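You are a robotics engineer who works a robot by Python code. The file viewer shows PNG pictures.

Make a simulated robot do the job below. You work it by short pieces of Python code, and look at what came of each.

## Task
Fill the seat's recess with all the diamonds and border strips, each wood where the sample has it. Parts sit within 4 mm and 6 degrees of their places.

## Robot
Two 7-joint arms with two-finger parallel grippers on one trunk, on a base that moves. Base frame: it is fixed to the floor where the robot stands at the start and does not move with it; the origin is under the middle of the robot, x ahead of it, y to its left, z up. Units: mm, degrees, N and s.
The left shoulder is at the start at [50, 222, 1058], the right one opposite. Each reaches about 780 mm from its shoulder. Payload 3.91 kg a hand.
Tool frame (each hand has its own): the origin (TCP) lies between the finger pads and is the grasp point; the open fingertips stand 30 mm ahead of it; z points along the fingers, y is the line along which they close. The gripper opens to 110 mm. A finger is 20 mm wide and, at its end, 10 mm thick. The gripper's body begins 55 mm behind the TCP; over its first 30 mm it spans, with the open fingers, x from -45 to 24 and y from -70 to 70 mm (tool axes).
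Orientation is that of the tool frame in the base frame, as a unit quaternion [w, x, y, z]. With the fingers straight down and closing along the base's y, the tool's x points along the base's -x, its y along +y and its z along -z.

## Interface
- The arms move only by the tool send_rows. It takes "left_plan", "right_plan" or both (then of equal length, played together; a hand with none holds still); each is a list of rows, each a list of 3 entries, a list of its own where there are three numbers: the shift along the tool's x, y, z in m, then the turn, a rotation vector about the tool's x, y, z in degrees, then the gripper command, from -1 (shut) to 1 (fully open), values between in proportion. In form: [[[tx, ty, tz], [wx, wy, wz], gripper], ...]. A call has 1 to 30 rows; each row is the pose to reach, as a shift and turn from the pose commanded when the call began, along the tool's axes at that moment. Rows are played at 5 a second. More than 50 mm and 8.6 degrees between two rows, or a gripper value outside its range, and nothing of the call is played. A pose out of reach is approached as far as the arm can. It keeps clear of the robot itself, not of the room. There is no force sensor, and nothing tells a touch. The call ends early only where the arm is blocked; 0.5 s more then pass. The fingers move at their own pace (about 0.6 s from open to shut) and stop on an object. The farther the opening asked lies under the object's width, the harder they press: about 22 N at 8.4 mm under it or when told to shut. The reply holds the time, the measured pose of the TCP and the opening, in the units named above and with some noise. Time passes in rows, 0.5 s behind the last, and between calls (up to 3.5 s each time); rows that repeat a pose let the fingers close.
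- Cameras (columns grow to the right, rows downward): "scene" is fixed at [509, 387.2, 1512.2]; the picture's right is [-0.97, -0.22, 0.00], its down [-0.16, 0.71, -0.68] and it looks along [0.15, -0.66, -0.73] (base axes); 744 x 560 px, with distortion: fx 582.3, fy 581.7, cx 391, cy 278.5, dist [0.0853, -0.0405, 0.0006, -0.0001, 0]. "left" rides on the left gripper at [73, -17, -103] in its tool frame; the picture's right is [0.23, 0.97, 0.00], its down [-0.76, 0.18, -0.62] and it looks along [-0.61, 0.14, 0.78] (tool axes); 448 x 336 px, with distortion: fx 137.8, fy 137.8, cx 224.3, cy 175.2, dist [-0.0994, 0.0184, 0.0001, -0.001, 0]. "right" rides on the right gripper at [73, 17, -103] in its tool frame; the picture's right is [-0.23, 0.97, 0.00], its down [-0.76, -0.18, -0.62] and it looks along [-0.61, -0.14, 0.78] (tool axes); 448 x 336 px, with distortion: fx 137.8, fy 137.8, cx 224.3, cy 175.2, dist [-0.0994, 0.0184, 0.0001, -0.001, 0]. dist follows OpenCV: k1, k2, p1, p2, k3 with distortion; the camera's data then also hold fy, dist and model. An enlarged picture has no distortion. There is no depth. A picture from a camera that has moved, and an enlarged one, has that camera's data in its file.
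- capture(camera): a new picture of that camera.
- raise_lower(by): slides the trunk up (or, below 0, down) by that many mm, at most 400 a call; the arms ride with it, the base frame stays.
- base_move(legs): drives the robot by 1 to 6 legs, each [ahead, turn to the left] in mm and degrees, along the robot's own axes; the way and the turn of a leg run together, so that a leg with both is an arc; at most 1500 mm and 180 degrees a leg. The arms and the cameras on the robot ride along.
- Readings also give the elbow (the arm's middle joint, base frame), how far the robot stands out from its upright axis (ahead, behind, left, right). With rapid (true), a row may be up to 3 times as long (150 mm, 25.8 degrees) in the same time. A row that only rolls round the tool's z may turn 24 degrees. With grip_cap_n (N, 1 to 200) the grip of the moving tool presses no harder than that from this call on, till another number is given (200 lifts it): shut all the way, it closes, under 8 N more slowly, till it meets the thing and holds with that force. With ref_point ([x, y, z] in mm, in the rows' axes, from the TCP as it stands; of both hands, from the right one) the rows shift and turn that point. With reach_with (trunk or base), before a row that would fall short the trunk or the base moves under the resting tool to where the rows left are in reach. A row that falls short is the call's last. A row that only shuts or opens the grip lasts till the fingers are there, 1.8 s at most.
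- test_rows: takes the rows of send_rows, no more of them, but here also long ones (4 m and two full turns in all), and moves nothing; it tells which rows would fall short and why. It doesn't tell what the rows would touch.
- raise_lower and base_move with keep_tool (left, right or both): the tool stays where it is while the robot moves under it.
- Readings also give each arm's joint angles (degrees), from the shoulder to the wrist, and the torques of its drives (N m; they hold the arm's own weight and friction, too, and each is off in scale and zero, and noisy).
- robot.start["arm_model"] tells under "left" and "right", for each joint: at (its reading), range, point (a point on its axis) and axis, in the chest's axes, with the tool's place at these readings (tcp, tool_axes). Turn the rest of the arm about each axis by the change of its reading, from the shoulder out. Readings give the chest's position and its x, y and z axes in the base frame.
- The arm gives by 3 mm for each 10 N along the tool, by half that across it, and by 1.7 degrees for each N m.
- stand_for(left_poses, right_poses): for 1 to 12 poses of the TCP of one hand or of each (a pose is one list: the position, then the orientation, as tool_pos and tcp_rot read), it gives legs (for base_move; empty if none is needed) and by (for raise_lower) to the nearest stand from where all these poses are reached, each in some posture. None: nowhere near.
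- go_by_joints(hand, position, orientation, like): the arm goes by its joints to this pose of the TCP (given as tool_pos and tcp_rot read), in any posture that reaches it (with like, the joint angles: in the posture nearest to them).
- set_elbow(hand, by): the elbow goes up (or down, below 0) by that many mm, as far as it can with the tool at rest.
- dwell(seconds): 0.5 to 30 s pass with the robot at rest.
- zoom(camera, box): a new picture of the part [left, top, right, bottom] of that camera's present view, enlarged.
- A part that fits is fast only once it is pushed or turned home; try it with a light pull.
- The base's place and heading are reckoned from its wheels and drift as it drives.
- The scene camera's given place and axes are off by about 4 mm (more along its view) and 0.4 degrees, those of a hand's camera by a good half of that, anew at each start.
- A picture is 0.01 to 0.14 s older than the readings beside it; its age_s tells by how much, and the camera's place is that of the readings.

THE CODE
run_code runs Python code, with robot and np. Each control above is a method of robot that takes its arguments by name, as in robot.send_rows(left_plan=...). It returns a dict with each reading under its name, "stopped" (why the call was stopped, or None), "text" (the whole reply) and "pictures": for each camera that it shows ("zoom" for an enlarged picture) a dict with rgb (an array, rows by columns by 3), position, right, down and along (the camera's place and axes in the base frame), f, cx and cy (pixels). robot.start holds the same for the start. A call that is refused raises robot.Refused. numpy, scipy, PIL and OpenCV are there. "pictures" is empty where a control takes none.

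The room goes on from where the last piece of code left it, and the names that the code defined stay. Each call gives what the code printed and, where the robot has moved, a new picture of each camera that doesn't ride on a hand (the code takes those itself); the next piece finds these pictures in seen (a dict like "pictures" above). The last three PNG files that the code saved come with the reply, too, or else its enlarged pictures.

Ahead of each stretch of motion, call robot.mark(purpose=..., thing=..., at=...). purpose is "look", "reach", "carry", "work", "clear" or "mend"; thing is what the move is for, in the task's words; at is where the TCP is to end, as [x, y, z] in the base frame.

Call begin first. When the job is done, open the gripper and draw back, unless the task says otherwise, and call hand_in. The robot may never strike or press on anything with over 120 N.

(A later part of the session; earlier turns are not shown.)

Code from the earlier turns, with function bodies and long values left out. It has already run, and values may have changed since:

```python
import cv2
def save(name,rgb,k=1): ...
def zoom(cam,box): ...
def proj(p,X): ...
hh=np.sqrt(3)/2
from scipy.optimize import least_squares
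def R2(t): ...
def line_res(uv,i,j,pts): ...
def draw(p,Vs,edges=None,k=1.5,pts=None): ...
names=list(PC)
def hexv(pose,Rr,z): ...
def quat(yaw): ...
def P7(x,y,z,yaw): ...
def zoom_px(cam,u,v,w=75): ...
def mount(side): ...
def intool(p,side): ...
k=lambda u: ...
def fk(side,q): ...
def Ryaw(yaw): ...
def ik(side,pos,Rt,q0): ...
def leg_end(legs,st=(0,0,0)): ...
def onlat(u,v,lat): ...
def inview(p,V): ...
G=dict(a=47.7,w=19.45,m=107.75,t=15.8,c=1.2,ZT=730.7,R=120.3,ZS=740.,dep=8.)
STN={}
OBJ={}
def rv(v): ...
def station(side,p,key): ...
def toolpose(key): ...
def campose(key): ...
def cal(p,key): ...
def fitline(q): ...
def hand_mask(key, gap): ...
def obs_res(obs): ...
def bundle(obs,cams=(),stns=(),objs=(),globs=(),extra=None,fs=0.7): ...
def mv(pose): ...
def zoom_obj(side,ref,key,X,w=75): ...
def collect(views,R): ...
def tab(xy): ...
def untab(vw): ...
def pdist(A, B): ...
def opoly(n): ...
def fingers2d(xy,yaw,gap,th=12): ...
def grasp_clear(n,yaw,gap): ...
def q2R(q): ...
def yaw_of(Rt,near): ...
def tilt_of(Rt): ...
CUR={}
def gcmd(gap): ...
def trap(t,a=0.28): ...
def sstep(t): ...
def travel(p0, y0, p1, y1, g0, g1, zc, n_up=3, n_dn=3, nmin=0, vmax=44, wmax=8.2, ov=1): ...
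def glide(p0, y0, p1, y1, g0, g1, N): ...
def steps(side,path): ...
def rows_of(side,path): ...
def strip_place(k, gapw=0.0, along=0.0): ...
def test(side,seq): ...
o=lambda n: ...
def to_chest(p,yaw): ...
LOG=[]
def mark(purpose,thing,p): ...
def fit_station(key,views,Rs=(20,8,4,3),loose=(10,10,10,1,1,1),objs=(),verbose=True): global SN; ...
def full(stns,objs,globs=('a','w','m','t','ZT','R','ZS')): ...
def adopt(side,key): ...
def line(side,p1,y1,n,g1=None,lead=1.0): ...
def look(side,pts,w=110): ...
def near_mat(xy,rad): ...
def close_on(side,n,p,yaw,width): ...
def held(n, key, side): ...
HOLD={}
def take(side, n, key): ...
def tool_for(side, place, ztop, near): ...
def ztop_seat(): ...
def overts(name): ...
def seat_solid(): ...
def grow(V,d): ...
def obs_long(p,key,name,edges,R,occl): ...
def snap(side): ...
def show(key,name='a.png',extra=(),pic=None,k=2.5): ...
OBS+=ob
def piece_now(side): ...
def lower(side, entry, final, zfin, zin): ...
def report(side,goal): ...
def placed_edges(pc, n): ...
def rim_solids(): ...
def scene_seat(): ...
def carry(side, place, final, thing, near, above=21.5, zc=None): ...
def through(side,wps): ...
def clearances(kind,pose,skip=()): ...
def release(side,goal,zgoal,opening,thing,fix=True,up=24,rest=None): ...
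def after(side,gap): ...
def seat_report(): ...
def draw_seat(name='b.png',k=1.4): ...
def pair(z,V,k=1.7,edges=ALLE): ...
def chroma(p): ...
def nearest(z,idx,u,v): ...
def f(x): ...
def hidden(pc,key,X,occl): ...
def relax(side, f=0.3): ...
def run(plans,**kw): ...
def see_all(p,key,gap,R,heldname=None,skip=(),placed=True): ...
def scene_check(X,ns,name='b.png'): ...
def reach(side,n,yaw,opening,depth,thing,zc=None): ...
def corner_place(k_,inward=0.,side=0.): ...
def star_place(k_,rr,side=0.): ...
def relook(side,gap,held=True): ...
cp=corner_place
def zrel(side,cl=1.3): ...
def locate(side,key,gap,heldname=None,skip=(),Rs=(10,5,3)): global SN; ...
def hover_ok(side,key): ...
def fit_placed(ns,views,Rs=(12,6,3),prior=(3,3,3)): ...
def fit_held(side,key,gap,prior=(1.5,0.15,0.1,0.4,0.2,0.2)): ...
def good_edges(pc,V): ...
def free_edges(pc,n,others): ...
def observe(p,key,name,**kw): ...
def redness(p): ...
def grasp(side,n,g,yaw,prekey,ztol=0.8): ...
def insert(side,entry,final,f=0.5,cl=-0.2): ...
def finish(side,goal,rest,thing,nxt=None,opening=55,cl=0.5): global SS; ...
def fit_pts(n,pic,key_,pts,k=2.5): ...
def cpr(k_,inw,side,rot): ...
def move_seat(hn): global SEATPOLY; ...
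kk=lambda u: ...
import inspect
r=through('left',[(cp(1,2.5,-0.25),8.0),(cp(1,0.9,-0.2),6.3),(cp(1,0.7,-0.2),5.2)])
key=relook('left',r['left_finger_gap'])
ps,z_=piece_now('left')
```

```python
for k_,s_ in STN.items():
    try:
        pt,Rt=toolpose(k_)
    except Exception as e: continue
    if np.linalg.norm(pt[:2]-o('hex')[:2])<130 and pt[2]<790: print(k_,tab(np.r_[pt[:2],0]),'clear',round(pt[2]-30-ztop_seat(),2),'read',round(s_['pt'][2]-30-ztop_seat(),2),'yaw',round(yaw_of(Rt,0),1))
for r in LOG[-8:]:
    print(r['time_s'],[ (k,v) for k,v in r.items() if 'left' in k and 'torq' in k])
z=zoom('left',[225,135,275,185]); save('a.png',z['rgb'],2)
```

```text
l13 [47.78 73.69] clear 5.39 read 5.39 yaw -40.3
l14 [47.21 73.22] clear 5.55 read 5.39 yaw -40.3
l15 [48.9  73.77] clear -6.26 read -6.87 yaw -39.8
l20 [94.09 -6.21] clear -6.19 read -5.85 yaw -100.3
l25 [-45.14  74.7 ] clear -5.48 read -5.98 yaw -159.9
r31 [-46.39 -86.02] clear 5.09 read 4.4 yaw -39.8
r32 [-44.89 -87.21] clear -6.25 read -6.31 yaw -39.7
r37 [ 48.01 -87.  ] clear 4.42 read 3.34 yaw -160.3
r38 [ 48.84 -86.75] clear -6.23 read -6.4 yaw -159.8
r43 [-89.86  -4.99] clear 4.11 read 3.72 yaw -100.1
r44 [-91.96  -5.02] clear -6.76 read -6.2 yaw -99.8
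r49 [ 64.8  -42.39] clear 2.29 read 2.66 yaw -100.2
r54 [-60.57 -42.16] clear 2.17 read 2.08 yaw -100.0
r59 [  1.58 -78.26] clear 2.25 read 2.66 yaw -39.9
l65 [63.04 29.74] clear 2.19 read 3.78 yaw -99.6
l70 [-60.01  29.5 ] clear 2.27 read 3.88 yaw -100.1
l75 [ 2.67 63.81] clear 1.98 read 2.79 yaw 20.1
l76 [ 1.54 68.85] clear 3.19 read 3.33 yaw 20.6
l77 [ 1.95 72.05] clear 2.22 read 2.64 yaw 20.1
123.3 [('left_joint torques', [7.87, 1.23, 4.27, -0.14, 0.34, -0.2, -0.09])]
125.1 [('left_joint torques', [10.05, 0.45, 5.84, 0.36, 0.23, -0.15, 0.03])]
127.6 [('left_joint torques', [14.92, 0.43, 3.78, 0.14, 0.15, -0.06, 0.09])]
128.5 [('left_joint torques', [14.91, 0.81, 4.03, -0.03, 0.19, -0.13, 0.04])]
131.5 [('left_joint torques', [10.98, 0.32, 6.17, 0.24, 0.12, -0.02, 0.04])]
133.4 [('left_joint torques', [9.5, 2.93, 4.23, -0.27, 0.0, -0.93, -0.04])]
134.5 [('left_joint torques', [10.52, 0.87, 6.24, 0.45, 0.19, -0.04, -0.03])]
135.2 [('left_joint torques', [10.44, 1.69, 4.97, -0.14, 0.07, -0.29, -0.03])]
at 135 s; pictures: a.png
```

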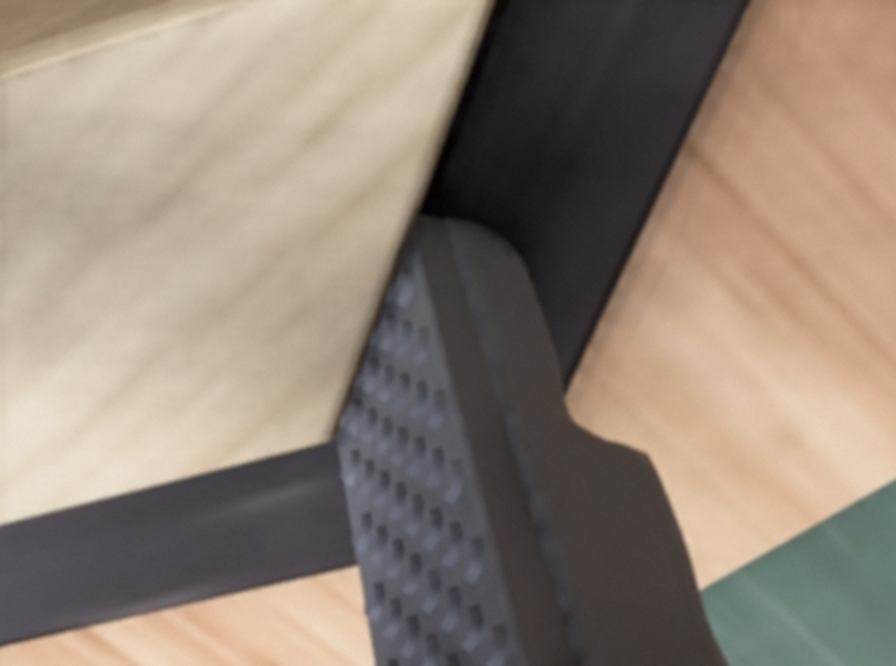

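```python
TIP=32.2
def zrel(side,cl=0.8): return TIP+HOLD[side]['pose'][3]+cl
def let_go(side,pose,pre,thing,up=18,opening=55,small=42.6):
    # pre: waypoints before opening; the piece drops guided between barely opened pads
    c=CUR[side]; n=HOLD[side]['n']; path=list(pre); p,y=(path[-1][:2] if path else (c['p'],c['yaw']))
    path.append((p,y,small))
    for f_,g_ in ((0.2,small),(0.65,(small+opening)/2),(1.0,opening)): path.append((p+[0,0,up*f_],y,g_))
    mark('clear',thing,p+[0,0,up]); r=run({side:path})
    OBJ[n+'_mat']=dict(kind=OBJ[n]['kind'],pose=OBJ[n]['pose'].copy(),where='mat')
    for ob_ in OBS:
        if ob_['obj']==n: ob_['obj']=n+'_mat'
    OBJ[n].update(pose=np.array(pose,float),where='seat'); del HOLD[side]
    return r
relax('left',1.0); c=CUR['left']
pre=[tool_for('left',cp(1,0.9,-0.2),ztop_seat()+zrel('left',cl),c['yaw'])+(c['gap'],) for cl in (0.8,1.3)]
r=let_go('left',cp(1,1.0,-0.3),pre,'cream diamond',up=20)
keyup=after('left',55); show(keyup,'c.png')
keyL,gL=reach('left','redA',o('redA')[2]+30,55,5.8-2.2,'red diamond',zc=max(CUR['left']['p'][2],797)); show(keyL)
SS=scene_seat()
ob=fit_placed(['creamA'],[(p,'scene',None) for p in SS]+[(STN[keyup]['mid'],keyup,55)])
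seat_report(); draw_seat()
```

```text
left t 136.8 aim [ 632.91 -209.74  803.31] 20.36 read-aim [-0.01  1.54 -0.31] -0.08 tilt [0.21 0.15] gap 54.5 q [75.7, 33.5, -86.2, 106.5, 77.2, -89.6, 102.1] chest [215.3, -242.7, 1063.2]
l78 n [-0.49 -0.58 -0.17  0.07 -0.08 -0.18] sd [0.12 0.13 0.09 0.05 0.06 0.04] edges 41 med 0.4 bad 11
left seen-aim [-0.07  0.21  0.23] -0.34 tilt [0.24 0.11]
(18, np.float64(15.5), np.float64(7.9)) clear (60.5, 'seat')
left t 140.8 aim [733.21 -66.41 758.36] -69.35 read-aim [-2.31  1.11  0.04] 0.38 tilt [-0.16 -0.03] gap 54.5 q [73.4, 48.0, -88.0, 88.1, 79.3, -79.4, -18.8] chest [214.4, -243.6, 1065.8]
l79 n [ 0.54 -1.79 -0.96 -0.13  0.11  0.06] sd [0.14 0.18 0.28 0.14 0.11 0.12] edges 10 med 0.47 bad 0
left seen-aim [-1.13  1.33 -0.23] 0.48 tilt [-0.26 -0.13]
creamA moved (own axes) [0.06 0.66] 0.61 sd [0.12 0.06 0.23] edges 8 med 0.14
   brownA [-60.29  35.85] {'creamA': 1.18, 'redC': 1.06, 's3': -0.07, 's4': 2.26}
   redB [63.01 36.38] {'creamA': 1.45, 'brownD': 1.59, 's1': 0.23, 's2': 0.25}
   creamA [ 0.24 71.59] {'brownA': 1.18, 'redB': 1.45, 's2': 0.76, 's3': 0.94}
   redC [-60.71 -36.67] {'brownA': 1.06, 'creamD': -0.12, 's4': 2.26, 's6': 0.62}
   creamD [ -0.25 -71.07] {'redC': -0.12, 'brownD': 2.19, 's5': 1.7, 's6': 0.76}
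   brownD [ 62.97 -36.24] {'redB': 1.59, 'creamD': 2.19, 's1': 0.18, 's5': 0.11}
   s1 [93.27  0.45] {'wall0': 0.2, 'wall1': 0.25, 'wall5': 1.03, 'redB': 0.23, 'brownD': 0.18, 's2': 0.5, 's5': 0.52}
   s2 [46.74 80.73] {'wall0': 0.4, 'wall1': -0.19, 'wall2': 0.86, 'redB': 0.25, 'creamA': 0.76, 's1': 0.5, 's3': 0.34}
   s3 [-46.36  80.77] {'wall1': 0.57, 'wall2': 0.16, 'wall3': 0.85, 'brownA': -0.07, 'creamA': 0.94, 's2': 0.34, 's4': 1.07}
   s4 [-93.22  -0.06] {'wall2': 0.72, 'wall3': 0.24, 'wall4': 0.61, 'brownA': 2.26, 'redC': 2.26, 's3': 1.07, 's6': 1.27}
   s5 [ 47.25 -80.45] {'wall0': 0.1, 'wall4': 1.15, 'wall5': -0.05, 'creamD': 1.7, 'brownD': 0.11, 's1': 0.52, 's6': 1.31}
   s6 [-46.44 -81.14] {'wall3': 0.78, 'wall4': -0.19, 'wall5': 0.28, 'redC': 0.62, 'creamD': 0.76, 's4': 1.27, 's5': 1.31}
at 141 s; pictures: scene, c.png, a.png, b.png
```

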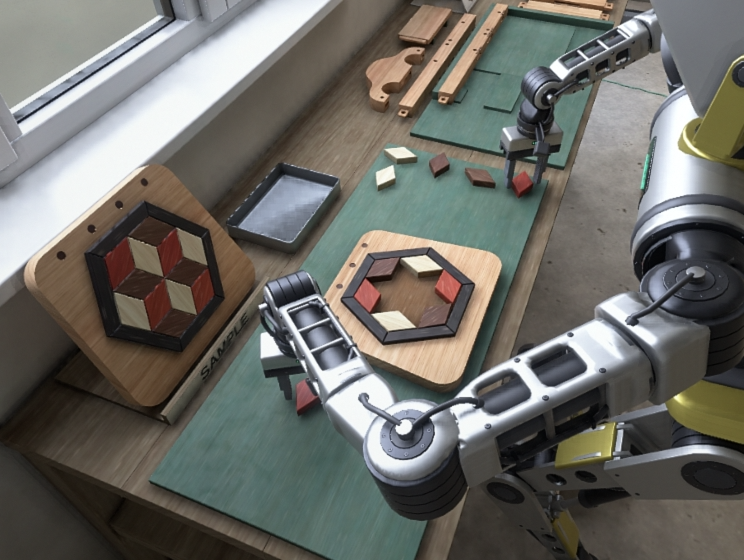

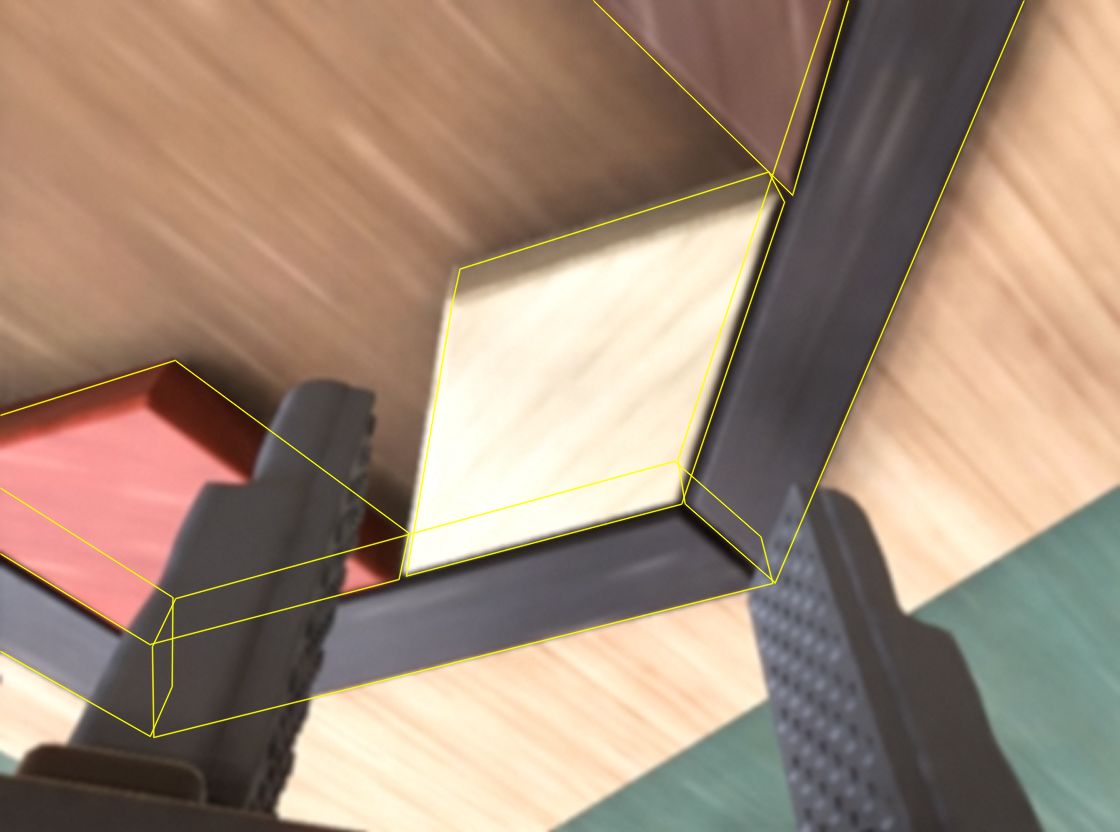

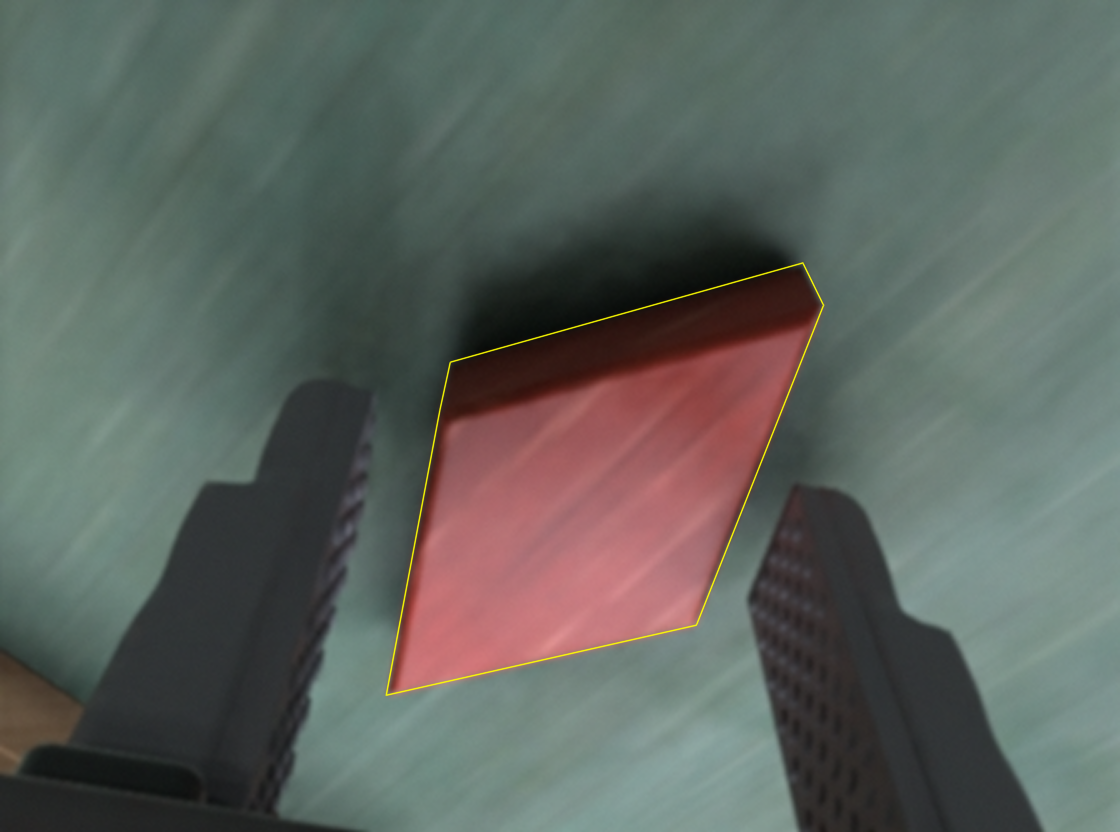

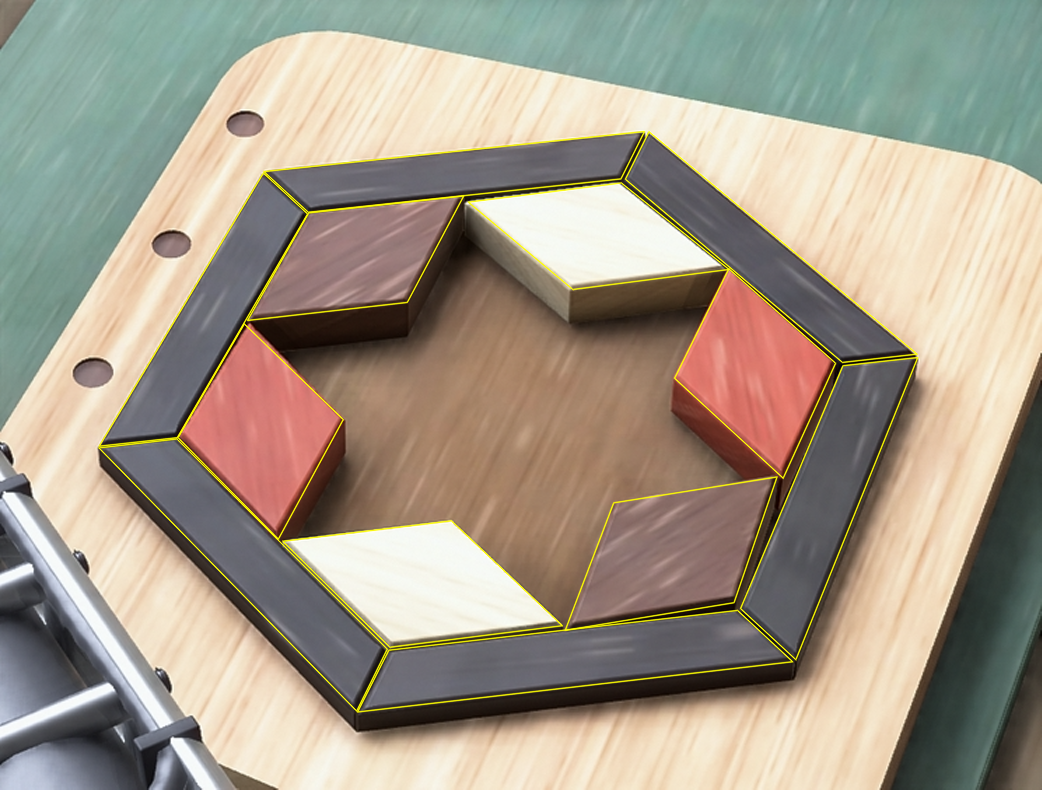

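```python
def seat_rigid(pics,occl=()):
    h0=o('hex').copy(); mats=[n for n in names if OBJ[n]['where']=='mat']
    for R in (12,5,3):
        ob=[]
        for p in pics: ob+=[x for x in see_all(p,'scene',None,R,skip=mats) if x['obj']=='out' or OBJ[x['obj']]['kind']=='s']
        def f(x):
            move_seat(x); r=obs_res(ob).ravel(); fs=3 if R>6 else 0.7
            return np.sign(r)*fs*np.sqrt(np.log1p((r/fs)**2))
        s=least_squares(f,o('hex').copy(),method='lm',x_scale=1.0); move_seat(s.x)
    print('seat moved',o('hex')-h0,'edges',len(ob),'med',np.median(np.abs(obs_res(ob))).round(2)); return ob
def topview(pics,name='b.png',ppm=4.5,half=112,lines=True,keys=None):
    h_=o('hex'); N=int(2*half*ppm); j,i=np.meshgrid(np.arange(N),np.arange(N))
    vw=np.c_[(half-(i.ravel()+.5)/ppm),(half-(j.ravel()+.5)/ppm)]
    X=np.c_[vw@R2(h_[2]).T+h_[:2],np.full(N*N,ztop_seat())]; acc=np.zeros((N,N,3)); W=np.zeros((N,N))
    for q,p in enumerate(pics):
        pc=cal(p,keys[q] if keys else 'scene'); uv=proj(pc,X).astype(np.float32); H_,W_=p['rgb'].shape[:2]
        w=np.clip(np.minimum.reduce([uv[:,0],W_-1-uv[:,0],uv[:,1],H_-1-uv[:,1]]),0,60).reshape(N,N)
        acc+=w[...,None]*cv2.remap(np.ascontiguousarray(p['rgb']).astype(np.float32),uv[:,0].reshape(N,N),uv[:,1].reshape(N,N),cv2.INTER_CUBIC); W+=w
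    im=np.clip(acc/np.maximum(W,1e-6)[...,None],0,255); im=np.ascontiguousarray((255*(im/255)**0.8).astype(np.uint8))
    if lines:
        for n in names:
            if OBJ[n]['where']=='seat':
                P=(opoly(n)-h_[:2])@R2(h_[2]); px=np.c_[(half-P[:,1])*ppm-.5,(half-P[:,0])*ppm-.5]
                cv2.polylines(im,[np.round(px*16).astype(np.int32)],True,(0,255,255),1,cv2.LINE_AA,4)
    save(name,im); return im
SS=scene_seat(); ob=seat_rigid(SS)
dn=[n for n in names if OBJ[n]['where']=='seat' and OBJ[n]['kind']=='d']
ob=fit_placed(dn,[(p,'scene',None) for p in SS],Rs=(6,3),prior=(1,1,1.5))
seat_report(); topview(SS,'a.png',lines=False,half=120); topview(SS,'b.png',half=120);
```

```text
seat moved [-0.05  0.37  0.01] edges 14 med 0.27
brownA moved (own axes) [ 1.45 -0.15] 0.49 sd [0.08 0.12 0.23] edges 7 med 0.12
redB moved (own axes) [-0.6   0.57] -1.47 sd [0.05 0.17 0.33] edges 9 med 0.12
creamA moved (own axes) [-0.09  0.34] -0.01 sd [0.13 0.06 0.24] edges 6 med 0.12
redC moved (own axes) [0.44 0.01] 0.0 sd [0.04 0.11 0.23] edges 9 med 0.12
creamD moved (own axes) [ 0.23 -0.02] -0.03 sd [0.13 0.07 0.27] edges 7 med 0.12
brownD moved (own axes) [-0.08  0.09] -0.34 sd [0.08 0.1  0.24] edges 8 med 0.12
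   brownA [-61.08  34.62] {'creamA': 2.41, 'redC': -0.16, 's3': 0.31, 's4': 1.38}
   redB [62.82 35.57] {'creamA': 2.08, 'brownD': 0.85, 's1': 0.13, 's2': 0.15}
   creamA [ 0.33 71.26] {'brownA': 2.41, 'redB': 2.08, 's2': 1.01, 's3': 1.28}
   redC [-60.49 -37.04] {'brownA': -0.16, 'creamD': -0.12, 's4': 2.49, 's6': 0.41}
   creamD [ -0.02 -71.08] {'redC': -0.12, 'brownD': 1.64, 's5': 1.57, 's6': 0.89}
   brownD [ 62.86 -36.26] {'redB': 0.85, 'creamD': 1.64, 's1': 0.36, 's5': 0.27}
   s1 [93.27  0.45] {'wall0': 0.2, 'wall1': 0.25, 'wall5': 1.03, 'redB': 0.13, 'brownD': 0.36, 's2': 0.5, 's5': 0.52}
   s2 [46.74 80.73] {'wall0': 0.4, 'wall1': -0.19, 'wall2': 0.86, 'redB': 0.15, 'creamA': 1.01, 's1': 0.5, 's3': 0.34}
   s3 [-46.36  80.77] {'wall1': 0.57, 'wall2': 0.16, 'wall3': 0.85, 'brownA': 0.31, 'creamA': 1.28, 's2': 0.34, 's4': 1.07}
   s4 [-93.22  -0.06] {'wall2': 0.72, 'wall3': 0.24, 'wall4': 0.61, 'brownA': 1.38, 'redC': 2.49, 's3': 1.07, 's6': 1.27}
   s5 [ 47.25 -80.45] {'wall0': 0.1, 'wall4': 1.15, 'wall5': -0.05, 'creamD': 1.57, 'brownD': 0.27, 's1': 0.52, 's6': 1.31}
   s6 [-46.44 -81.14] {'wall3': 0.78, 'wall4': -0.19, 'wall5': 0.28, 'redC': 0.41, 'creamD': 0.89, 's4': 1.27, 's5': 1.31}
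at 141 s; pictures: a.png, b.png
```

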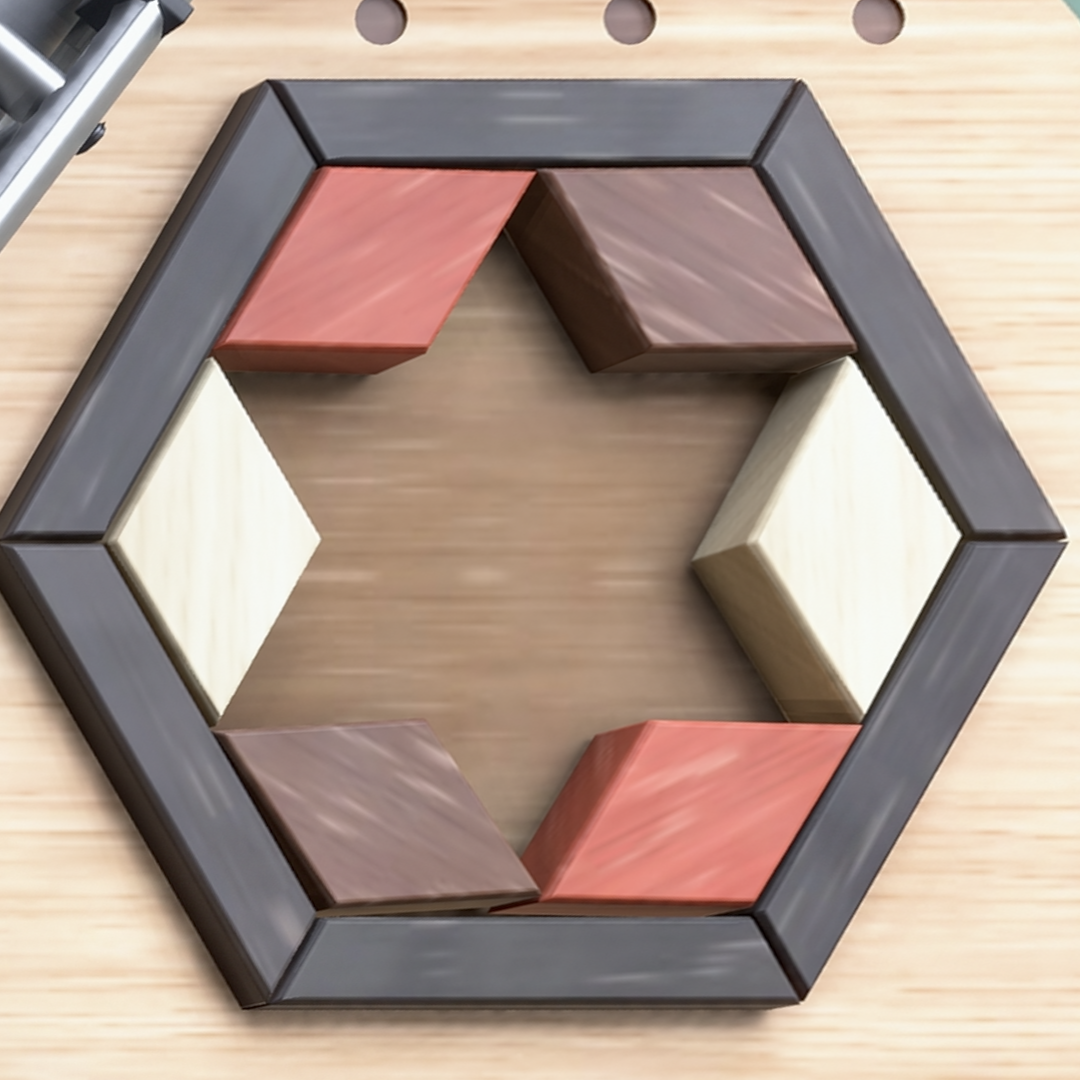

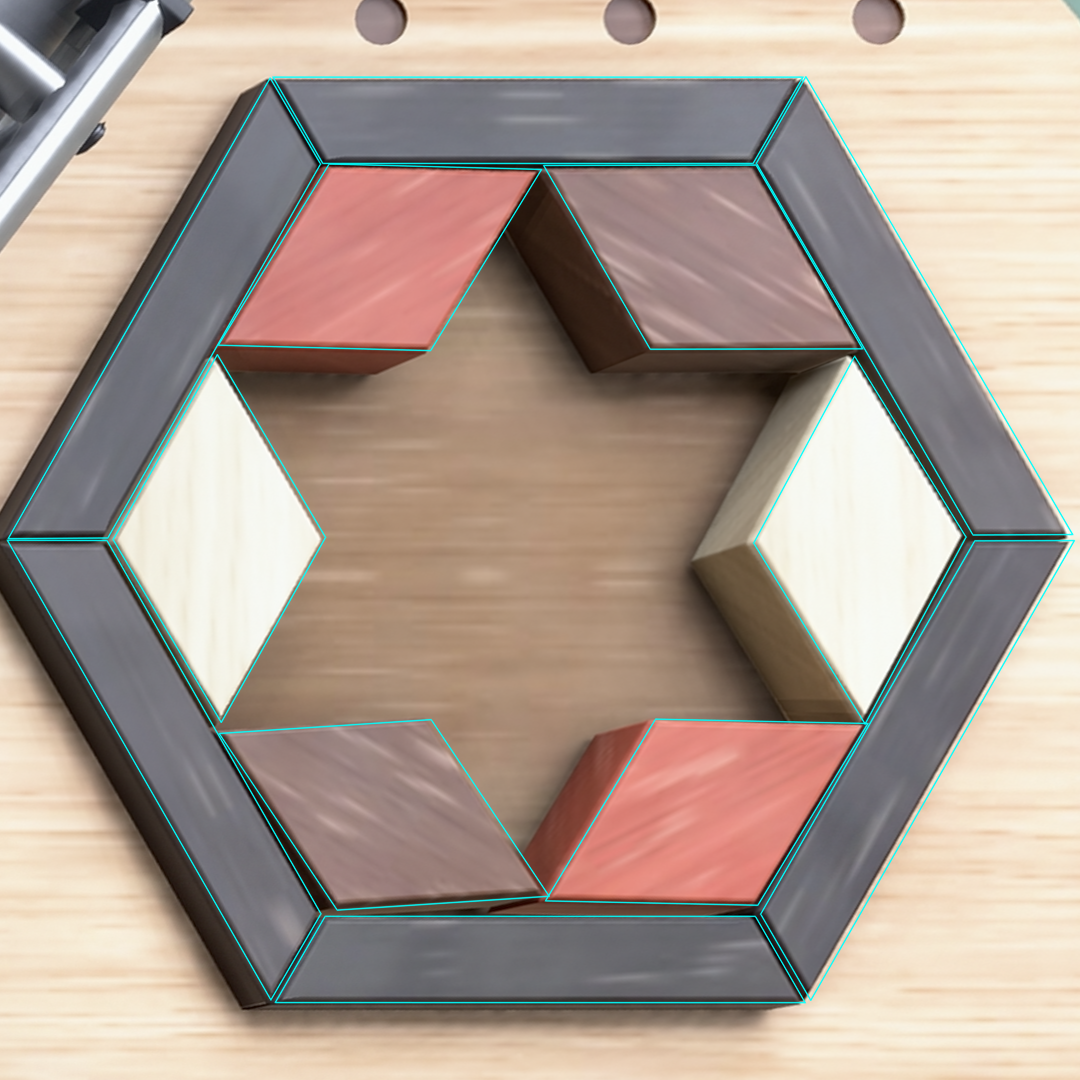

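```python
src=inspect.getsource(topview).replace("np.full(N*N,ztop_seat())","np.full(N*N,ztop_seat()-G['c'])"); exec(src)
def ab(k_,a,b,rot=0.):
    # star place by its advance toward the two neighbours: a toward corner k, b toward corner k-1
    q=star_place(k_,a+b,(a-b)/(2*hh)); q[2]+=rot; return q
def to_ab(k_,ps):
    h_=o('hex'); d=ps[:2]-h_[:2]; th=h_[2]+60*k_
    return np.array([d@(R2(th+60)@[1,0]),d@(R2(th-60)@[1,0]),(ps[2]-th+90)%180-90])
print(to_ab(2,ab(2,15,17)),clearances('d',ab(2,14,17)),clearances('d',ab(2,22.5,18)),clearances('d',ab(2,21.3,21.3)))
keyR=snap('right'); ob=locate('right',keyR,55); adopt('right',keyR); show(keyR)
gR=np.r_[o('redD')[:2],G['ZT']+TIP-5.8]; print(gR-CUR['right']['p'],o('redD')[2]+30,CUR['right']['yaw'])
test('right',[(gR,800,-64.4),(ab(2,14,17),800,-39.6),(ab(2,14,17),780,-39.6)])
```

```text
[15. 17.  0.] {'creamA': 3.72} {'brownA': -3.03, 'creamA': 2.63, 's3': 2.17} {'brownA': -1.77, 'creamA': -0.67, 's3': 0.06}
r80 n [ 0.59  0.81 -0.94  0.13 -0.35  0.22] sd [0.09 0.17 0.22 0.14 0.09 0.09] edges 16 med 0.23 bad 2
right seen-aim [ 0.25 -0.72 -2.02] 0.25 tilt [-0.01  0.13]
[0.15 0.37 1.59] -64.40446906513633 -64.55129697115169
right every row is in reach
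at 141 s; pictures: scene, a.png
```

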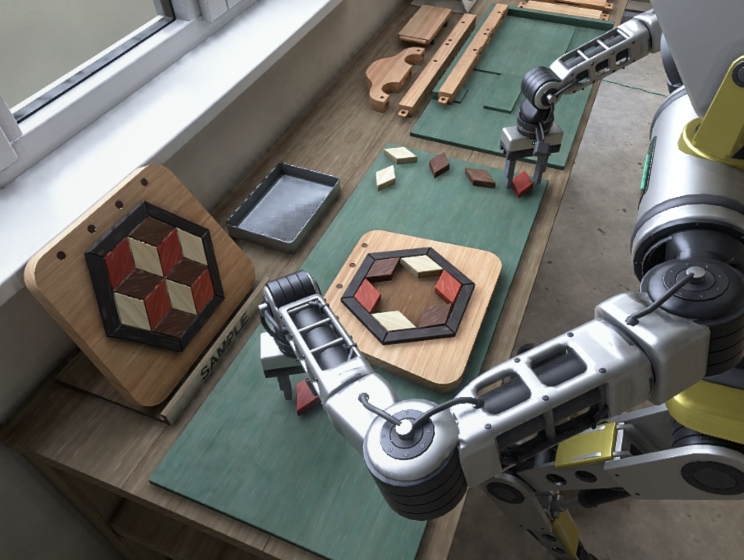

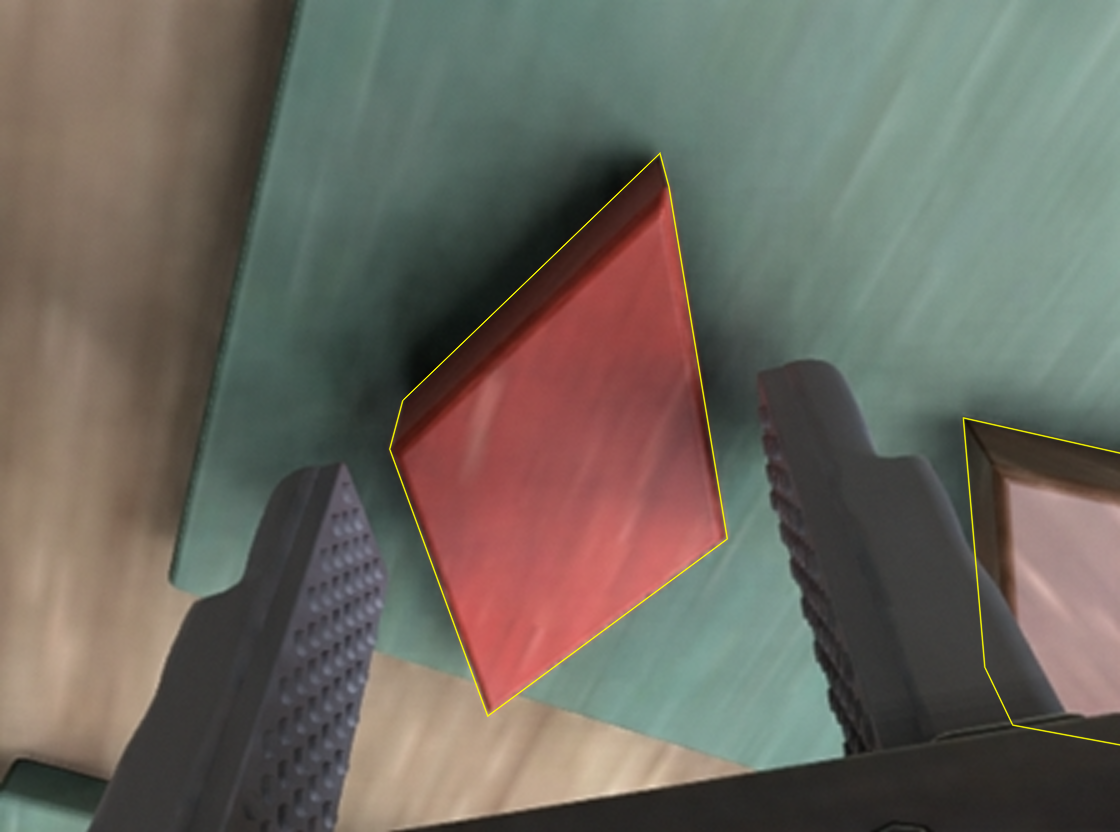

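```python
mark('reach','red diamond',CUR['right']['p'])
key,gap=grasp('right','redD',gR,-64.4,keyR,ztol=2.0); print(HOLD['right'],gap)
relax('right',0.7)
key=carry('right',ab(2,14,16.5),ab(2,21.3,21.3),'red diamond',-39.6,above=23.5)
ps,z_=piece_now('right'); print(to_ab(2,ps),z_-ztop_seat(),clearances('d',ps),hover_ok('right',key)); show(key)
```

```text
right t 141.1 aim [ 443.69 -653.97  756.77] -64.55 read-aim [-0.39  0.37  0.63] -0.29 tilt [-0.25  0.03] gap 40.4 q [61.1, 89.3, -87.1, 124.8, -105.7, 69.3, -86.2] chest [214.4, -243.6, 1065.8]
held redD [  0.22   0.   150.   -24.81   0.     0.  ] -0.27
in hand [ 0.36 -0.09  0.02  0.64  0.05  0.03] sd [0.13 0.05 0.08 0.23 0.19 0.2 ] edges 12 med 0.14
{'n': 'redD', 'pose': array([  0.58,   0.15, 150.  , -24.17,   0.  ,   0.  ])} 40.4
(18, np.float64(41.4), np.float64(2.4))
right t 145.0 aim [ 610.56 -252.24  797.48] -39.63 read-aim [-0.36  0.24 -0.68] -0.14 tilt [ 0.03 -0.25] gap 40.4 q [75.7, 5.2, -88.1, 89.1, -104.4, 90.5, -66.0] chest [213.3, -242.0, 1061.8]
r82 n [-0.   -0.72  0.9   0.03  0.12 -0.06] sd [0.12 0.09 0.07 0.05 0.07 0.02] edges 34 med 0.21 bad 2
in hand [-0.72 -0.01  0.02 -1.4  -0.13 -0.1 ] sd [0.15 0.07 0.09 0.3  0.19 0.2 ] edges 12 med 0.39
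right seen-aim [-0.71 -0.15 -1.47] -0.11 tilt [ 0.01 -0.07]
[14.67 15.91 -0.11] 22.025987467039613 {'brownA': 4.8, 'creamA': 4.74} True
at 145 s; pictures: scene, a.png
```

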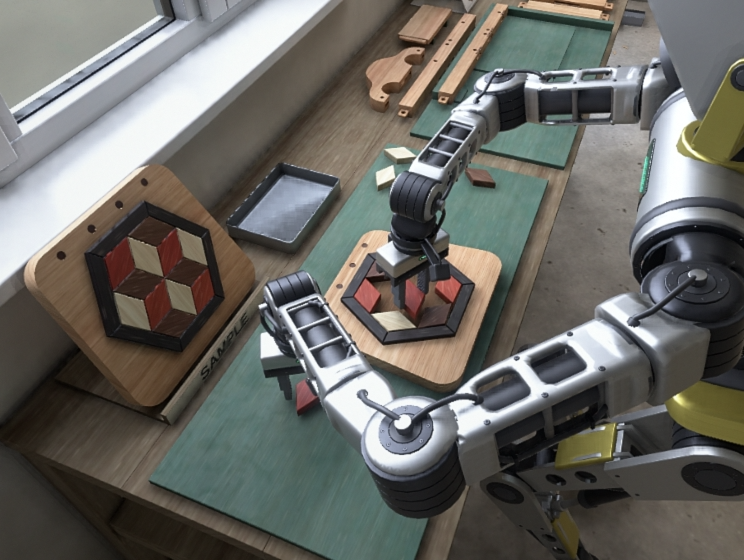

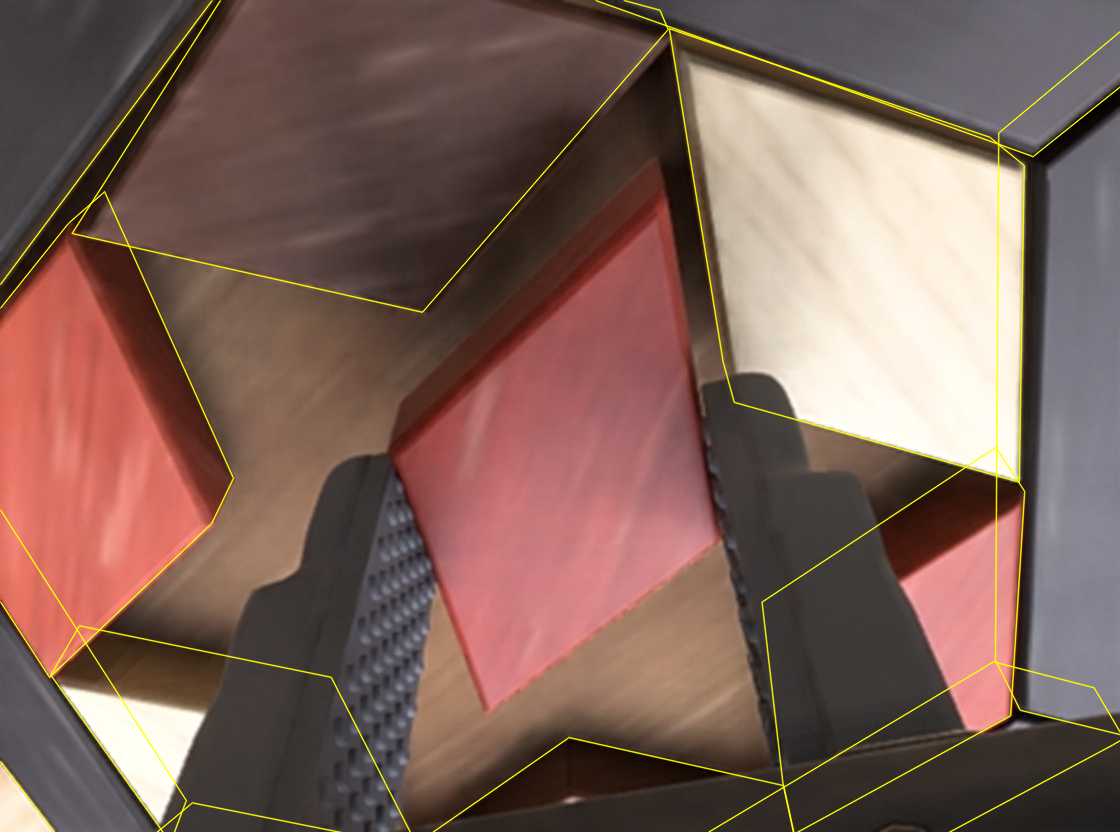

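```python
HOLD['right']['pose'][[0,3]]=[0.22,-24.81]
relax('right',0.5); zr=zrel('right',1.6)
mark('work','red diamond, pressing the brown one home',tool_for('right',ab(2,23.3,17.2),ztop_seat()+zr,-39.6)[0])
r=through('right',[(ab(2,14.5,16.2),19),(ab(2,14.8,16.6),13.5),(ab(2,16,17.2),zr+1.2),(ab(2,18.8,17.6),zr),(ab(2,21.5,17.5),zr),(ab(2,23.4,17.3),zr)])
key=relook('right',r['right_finger_gap']); ps,z_=piece_now('right'); print(to_ab(2,ps),'finger',CUR['right']['p'][2]-TIP-ztop_seat()); show(key)
SS=scene_seat(); topview(SS,'b.png',half=120);
```

```text
right t 146.6 aim [ 602.08 -244.18  783.61] -39.63 read-aim [-0.58  0.18 -0.51] -0.1 tilt [-0.12 -0.32] gap 40.4 q [74.5, 3.8, -89.3, 88.5, -105.5, 89.6, -64.8] chest [213.5, -242.0, 1061.8]
r83 n [ 0.82  0.1  -0.96  0.08  0.09 -0.06] sd [0.11 0.11 0.09 0.06 0.07 0.03] edges 23 med 0.1 bad 1
in hand [-0.67 -0.57 -0.05 -1.54 -0.17 -0.13] sd [0.18 0.1  0.09 0.28 0.2  0.2 ] edges 12 med 0.56
right seen-aim [ 1.37  0.18 -0.36] -0.25 tilt [-0.23 -0.31]
[22.15 18.15 -0.25] finger 1.2350145475161298
at 147 s; pictures: scene, a.png, b.png
```

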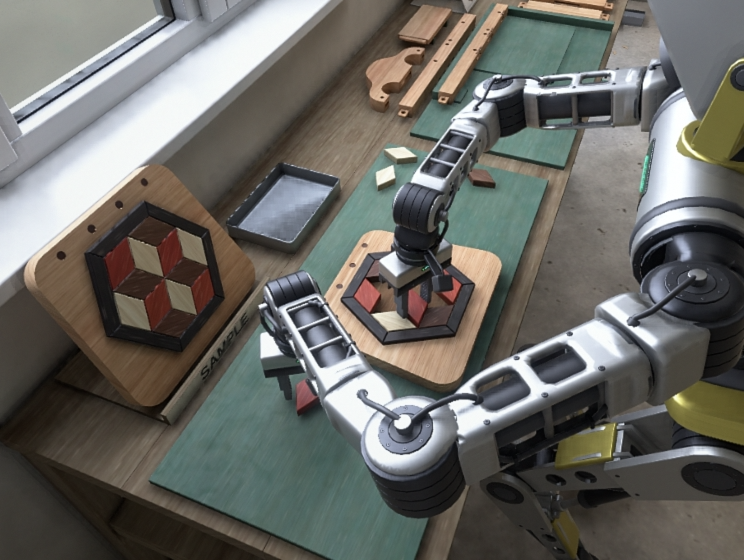

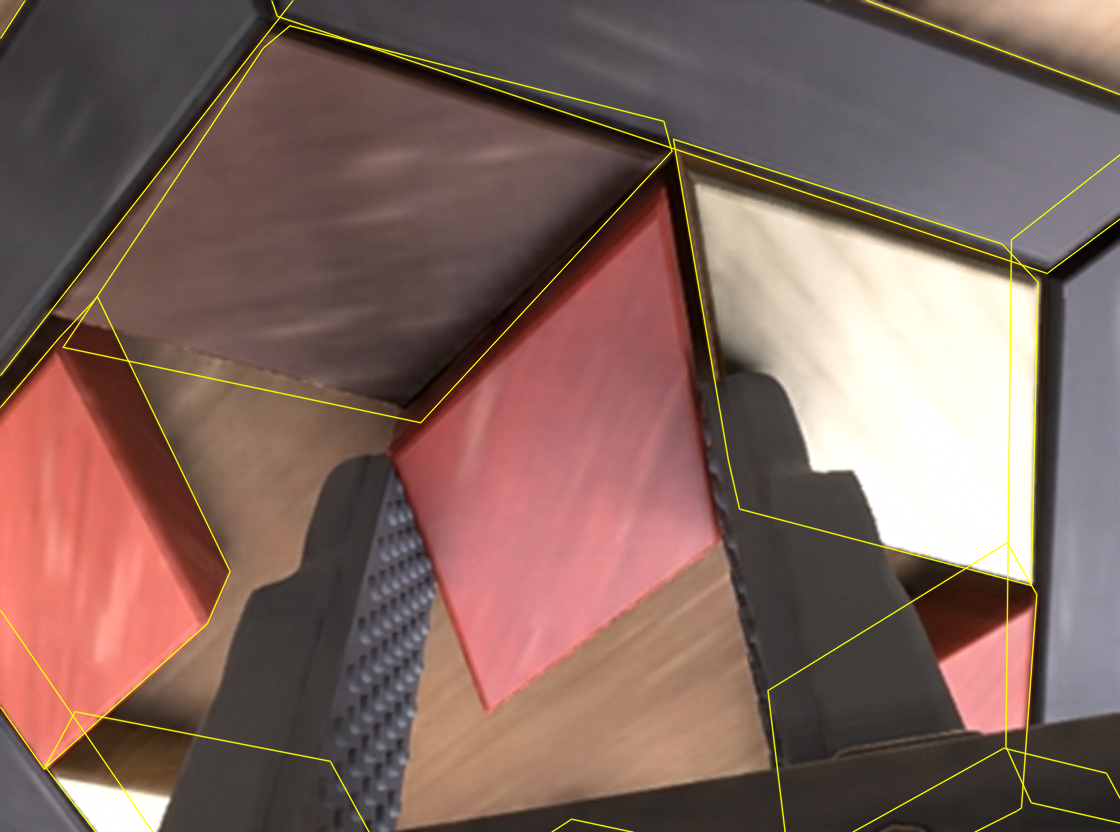

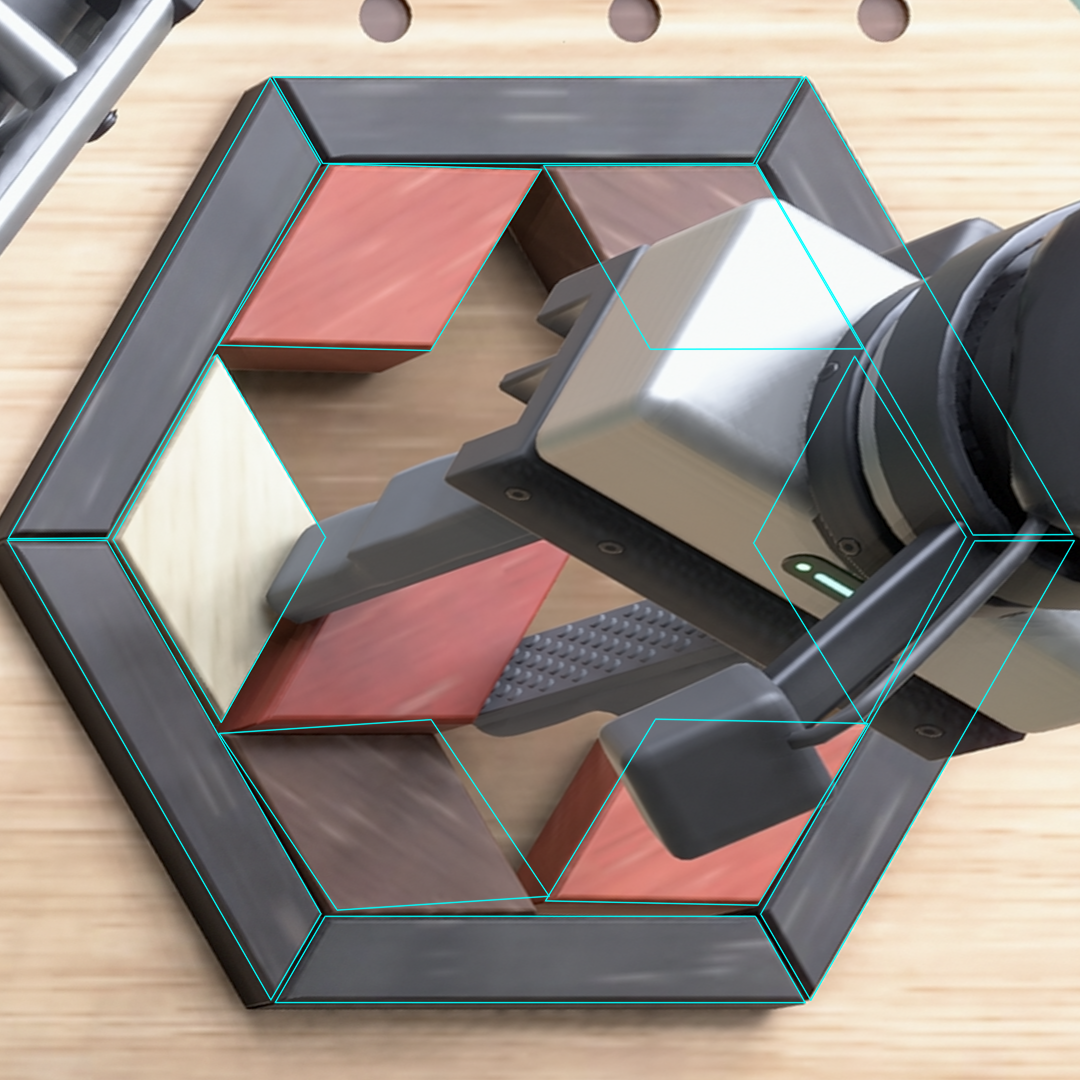

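```python
q=cp(2,0.4,0.3); print(clearances('d',q,skip=('brownA',))); OBJ['brownA']['pose']=q
relax('right',0.7); zr=zrel('right',1.3)
mark('work','red diamond, pressing the cream one home',tool_for('right',ab(2,21.3,21.3),ztop_seat()+zr,-39.6)[0])
r=through('right',[(ab(2,20.8,19.0),zr),(ab(2,19.6,21.0),zr),(ab(2,19.4,22.8),zr),(ab(2,19.5,23.3),zr),(ab(2,20.8,21.9),zr),(ab(2,21.4,21.2),zr)])
key=relook('right',r['right_finger_gap']); ps,z_=piece_now('right'); print(to_ab(2,ps),'finger',CUR['right']['p'][2]-TIP-ztop_seat()); show(key)
SS=scene_seat(); topview(SS,'b.png',half=120);
```

```text
{'creamA': 2.26, 'redC': 3.47, 's3': 0.15, 's4': -0.07}
right t 147.9 aim [ 604.62 -241.21  783.31] -39.63 read-aim [-1.32  0.91  0.29] -0.1 tilt [-0.22 -0.28] gap 40.4 q [74.5, 3.2, -89.3, 87.8, -105.4, 89.6, -64.9] chest [213.4, -242.0, 1061.8]
r84 n [ 0.17  0.74 -0.49  0.03  0.16 -0.09] sd [0.11 0.1  0.08 0.06 0.07 0.03] edges 24 med 0.25 bad 3
in hand [-0.96 -0.02  0.06 -1.64 -0.14 -0.11] sd [0.15 0.07 0.09 0.29 0.2  0.2 ] edges 12 med 0.51
right seen-aim [-0.53  0.44  0.28] -0.26 tilt [-0.26 -0.31]
[22.09 21.03 -0.26] finger 1.579229234781451
at 148 s; pictures: scene, a.png, b.png
```

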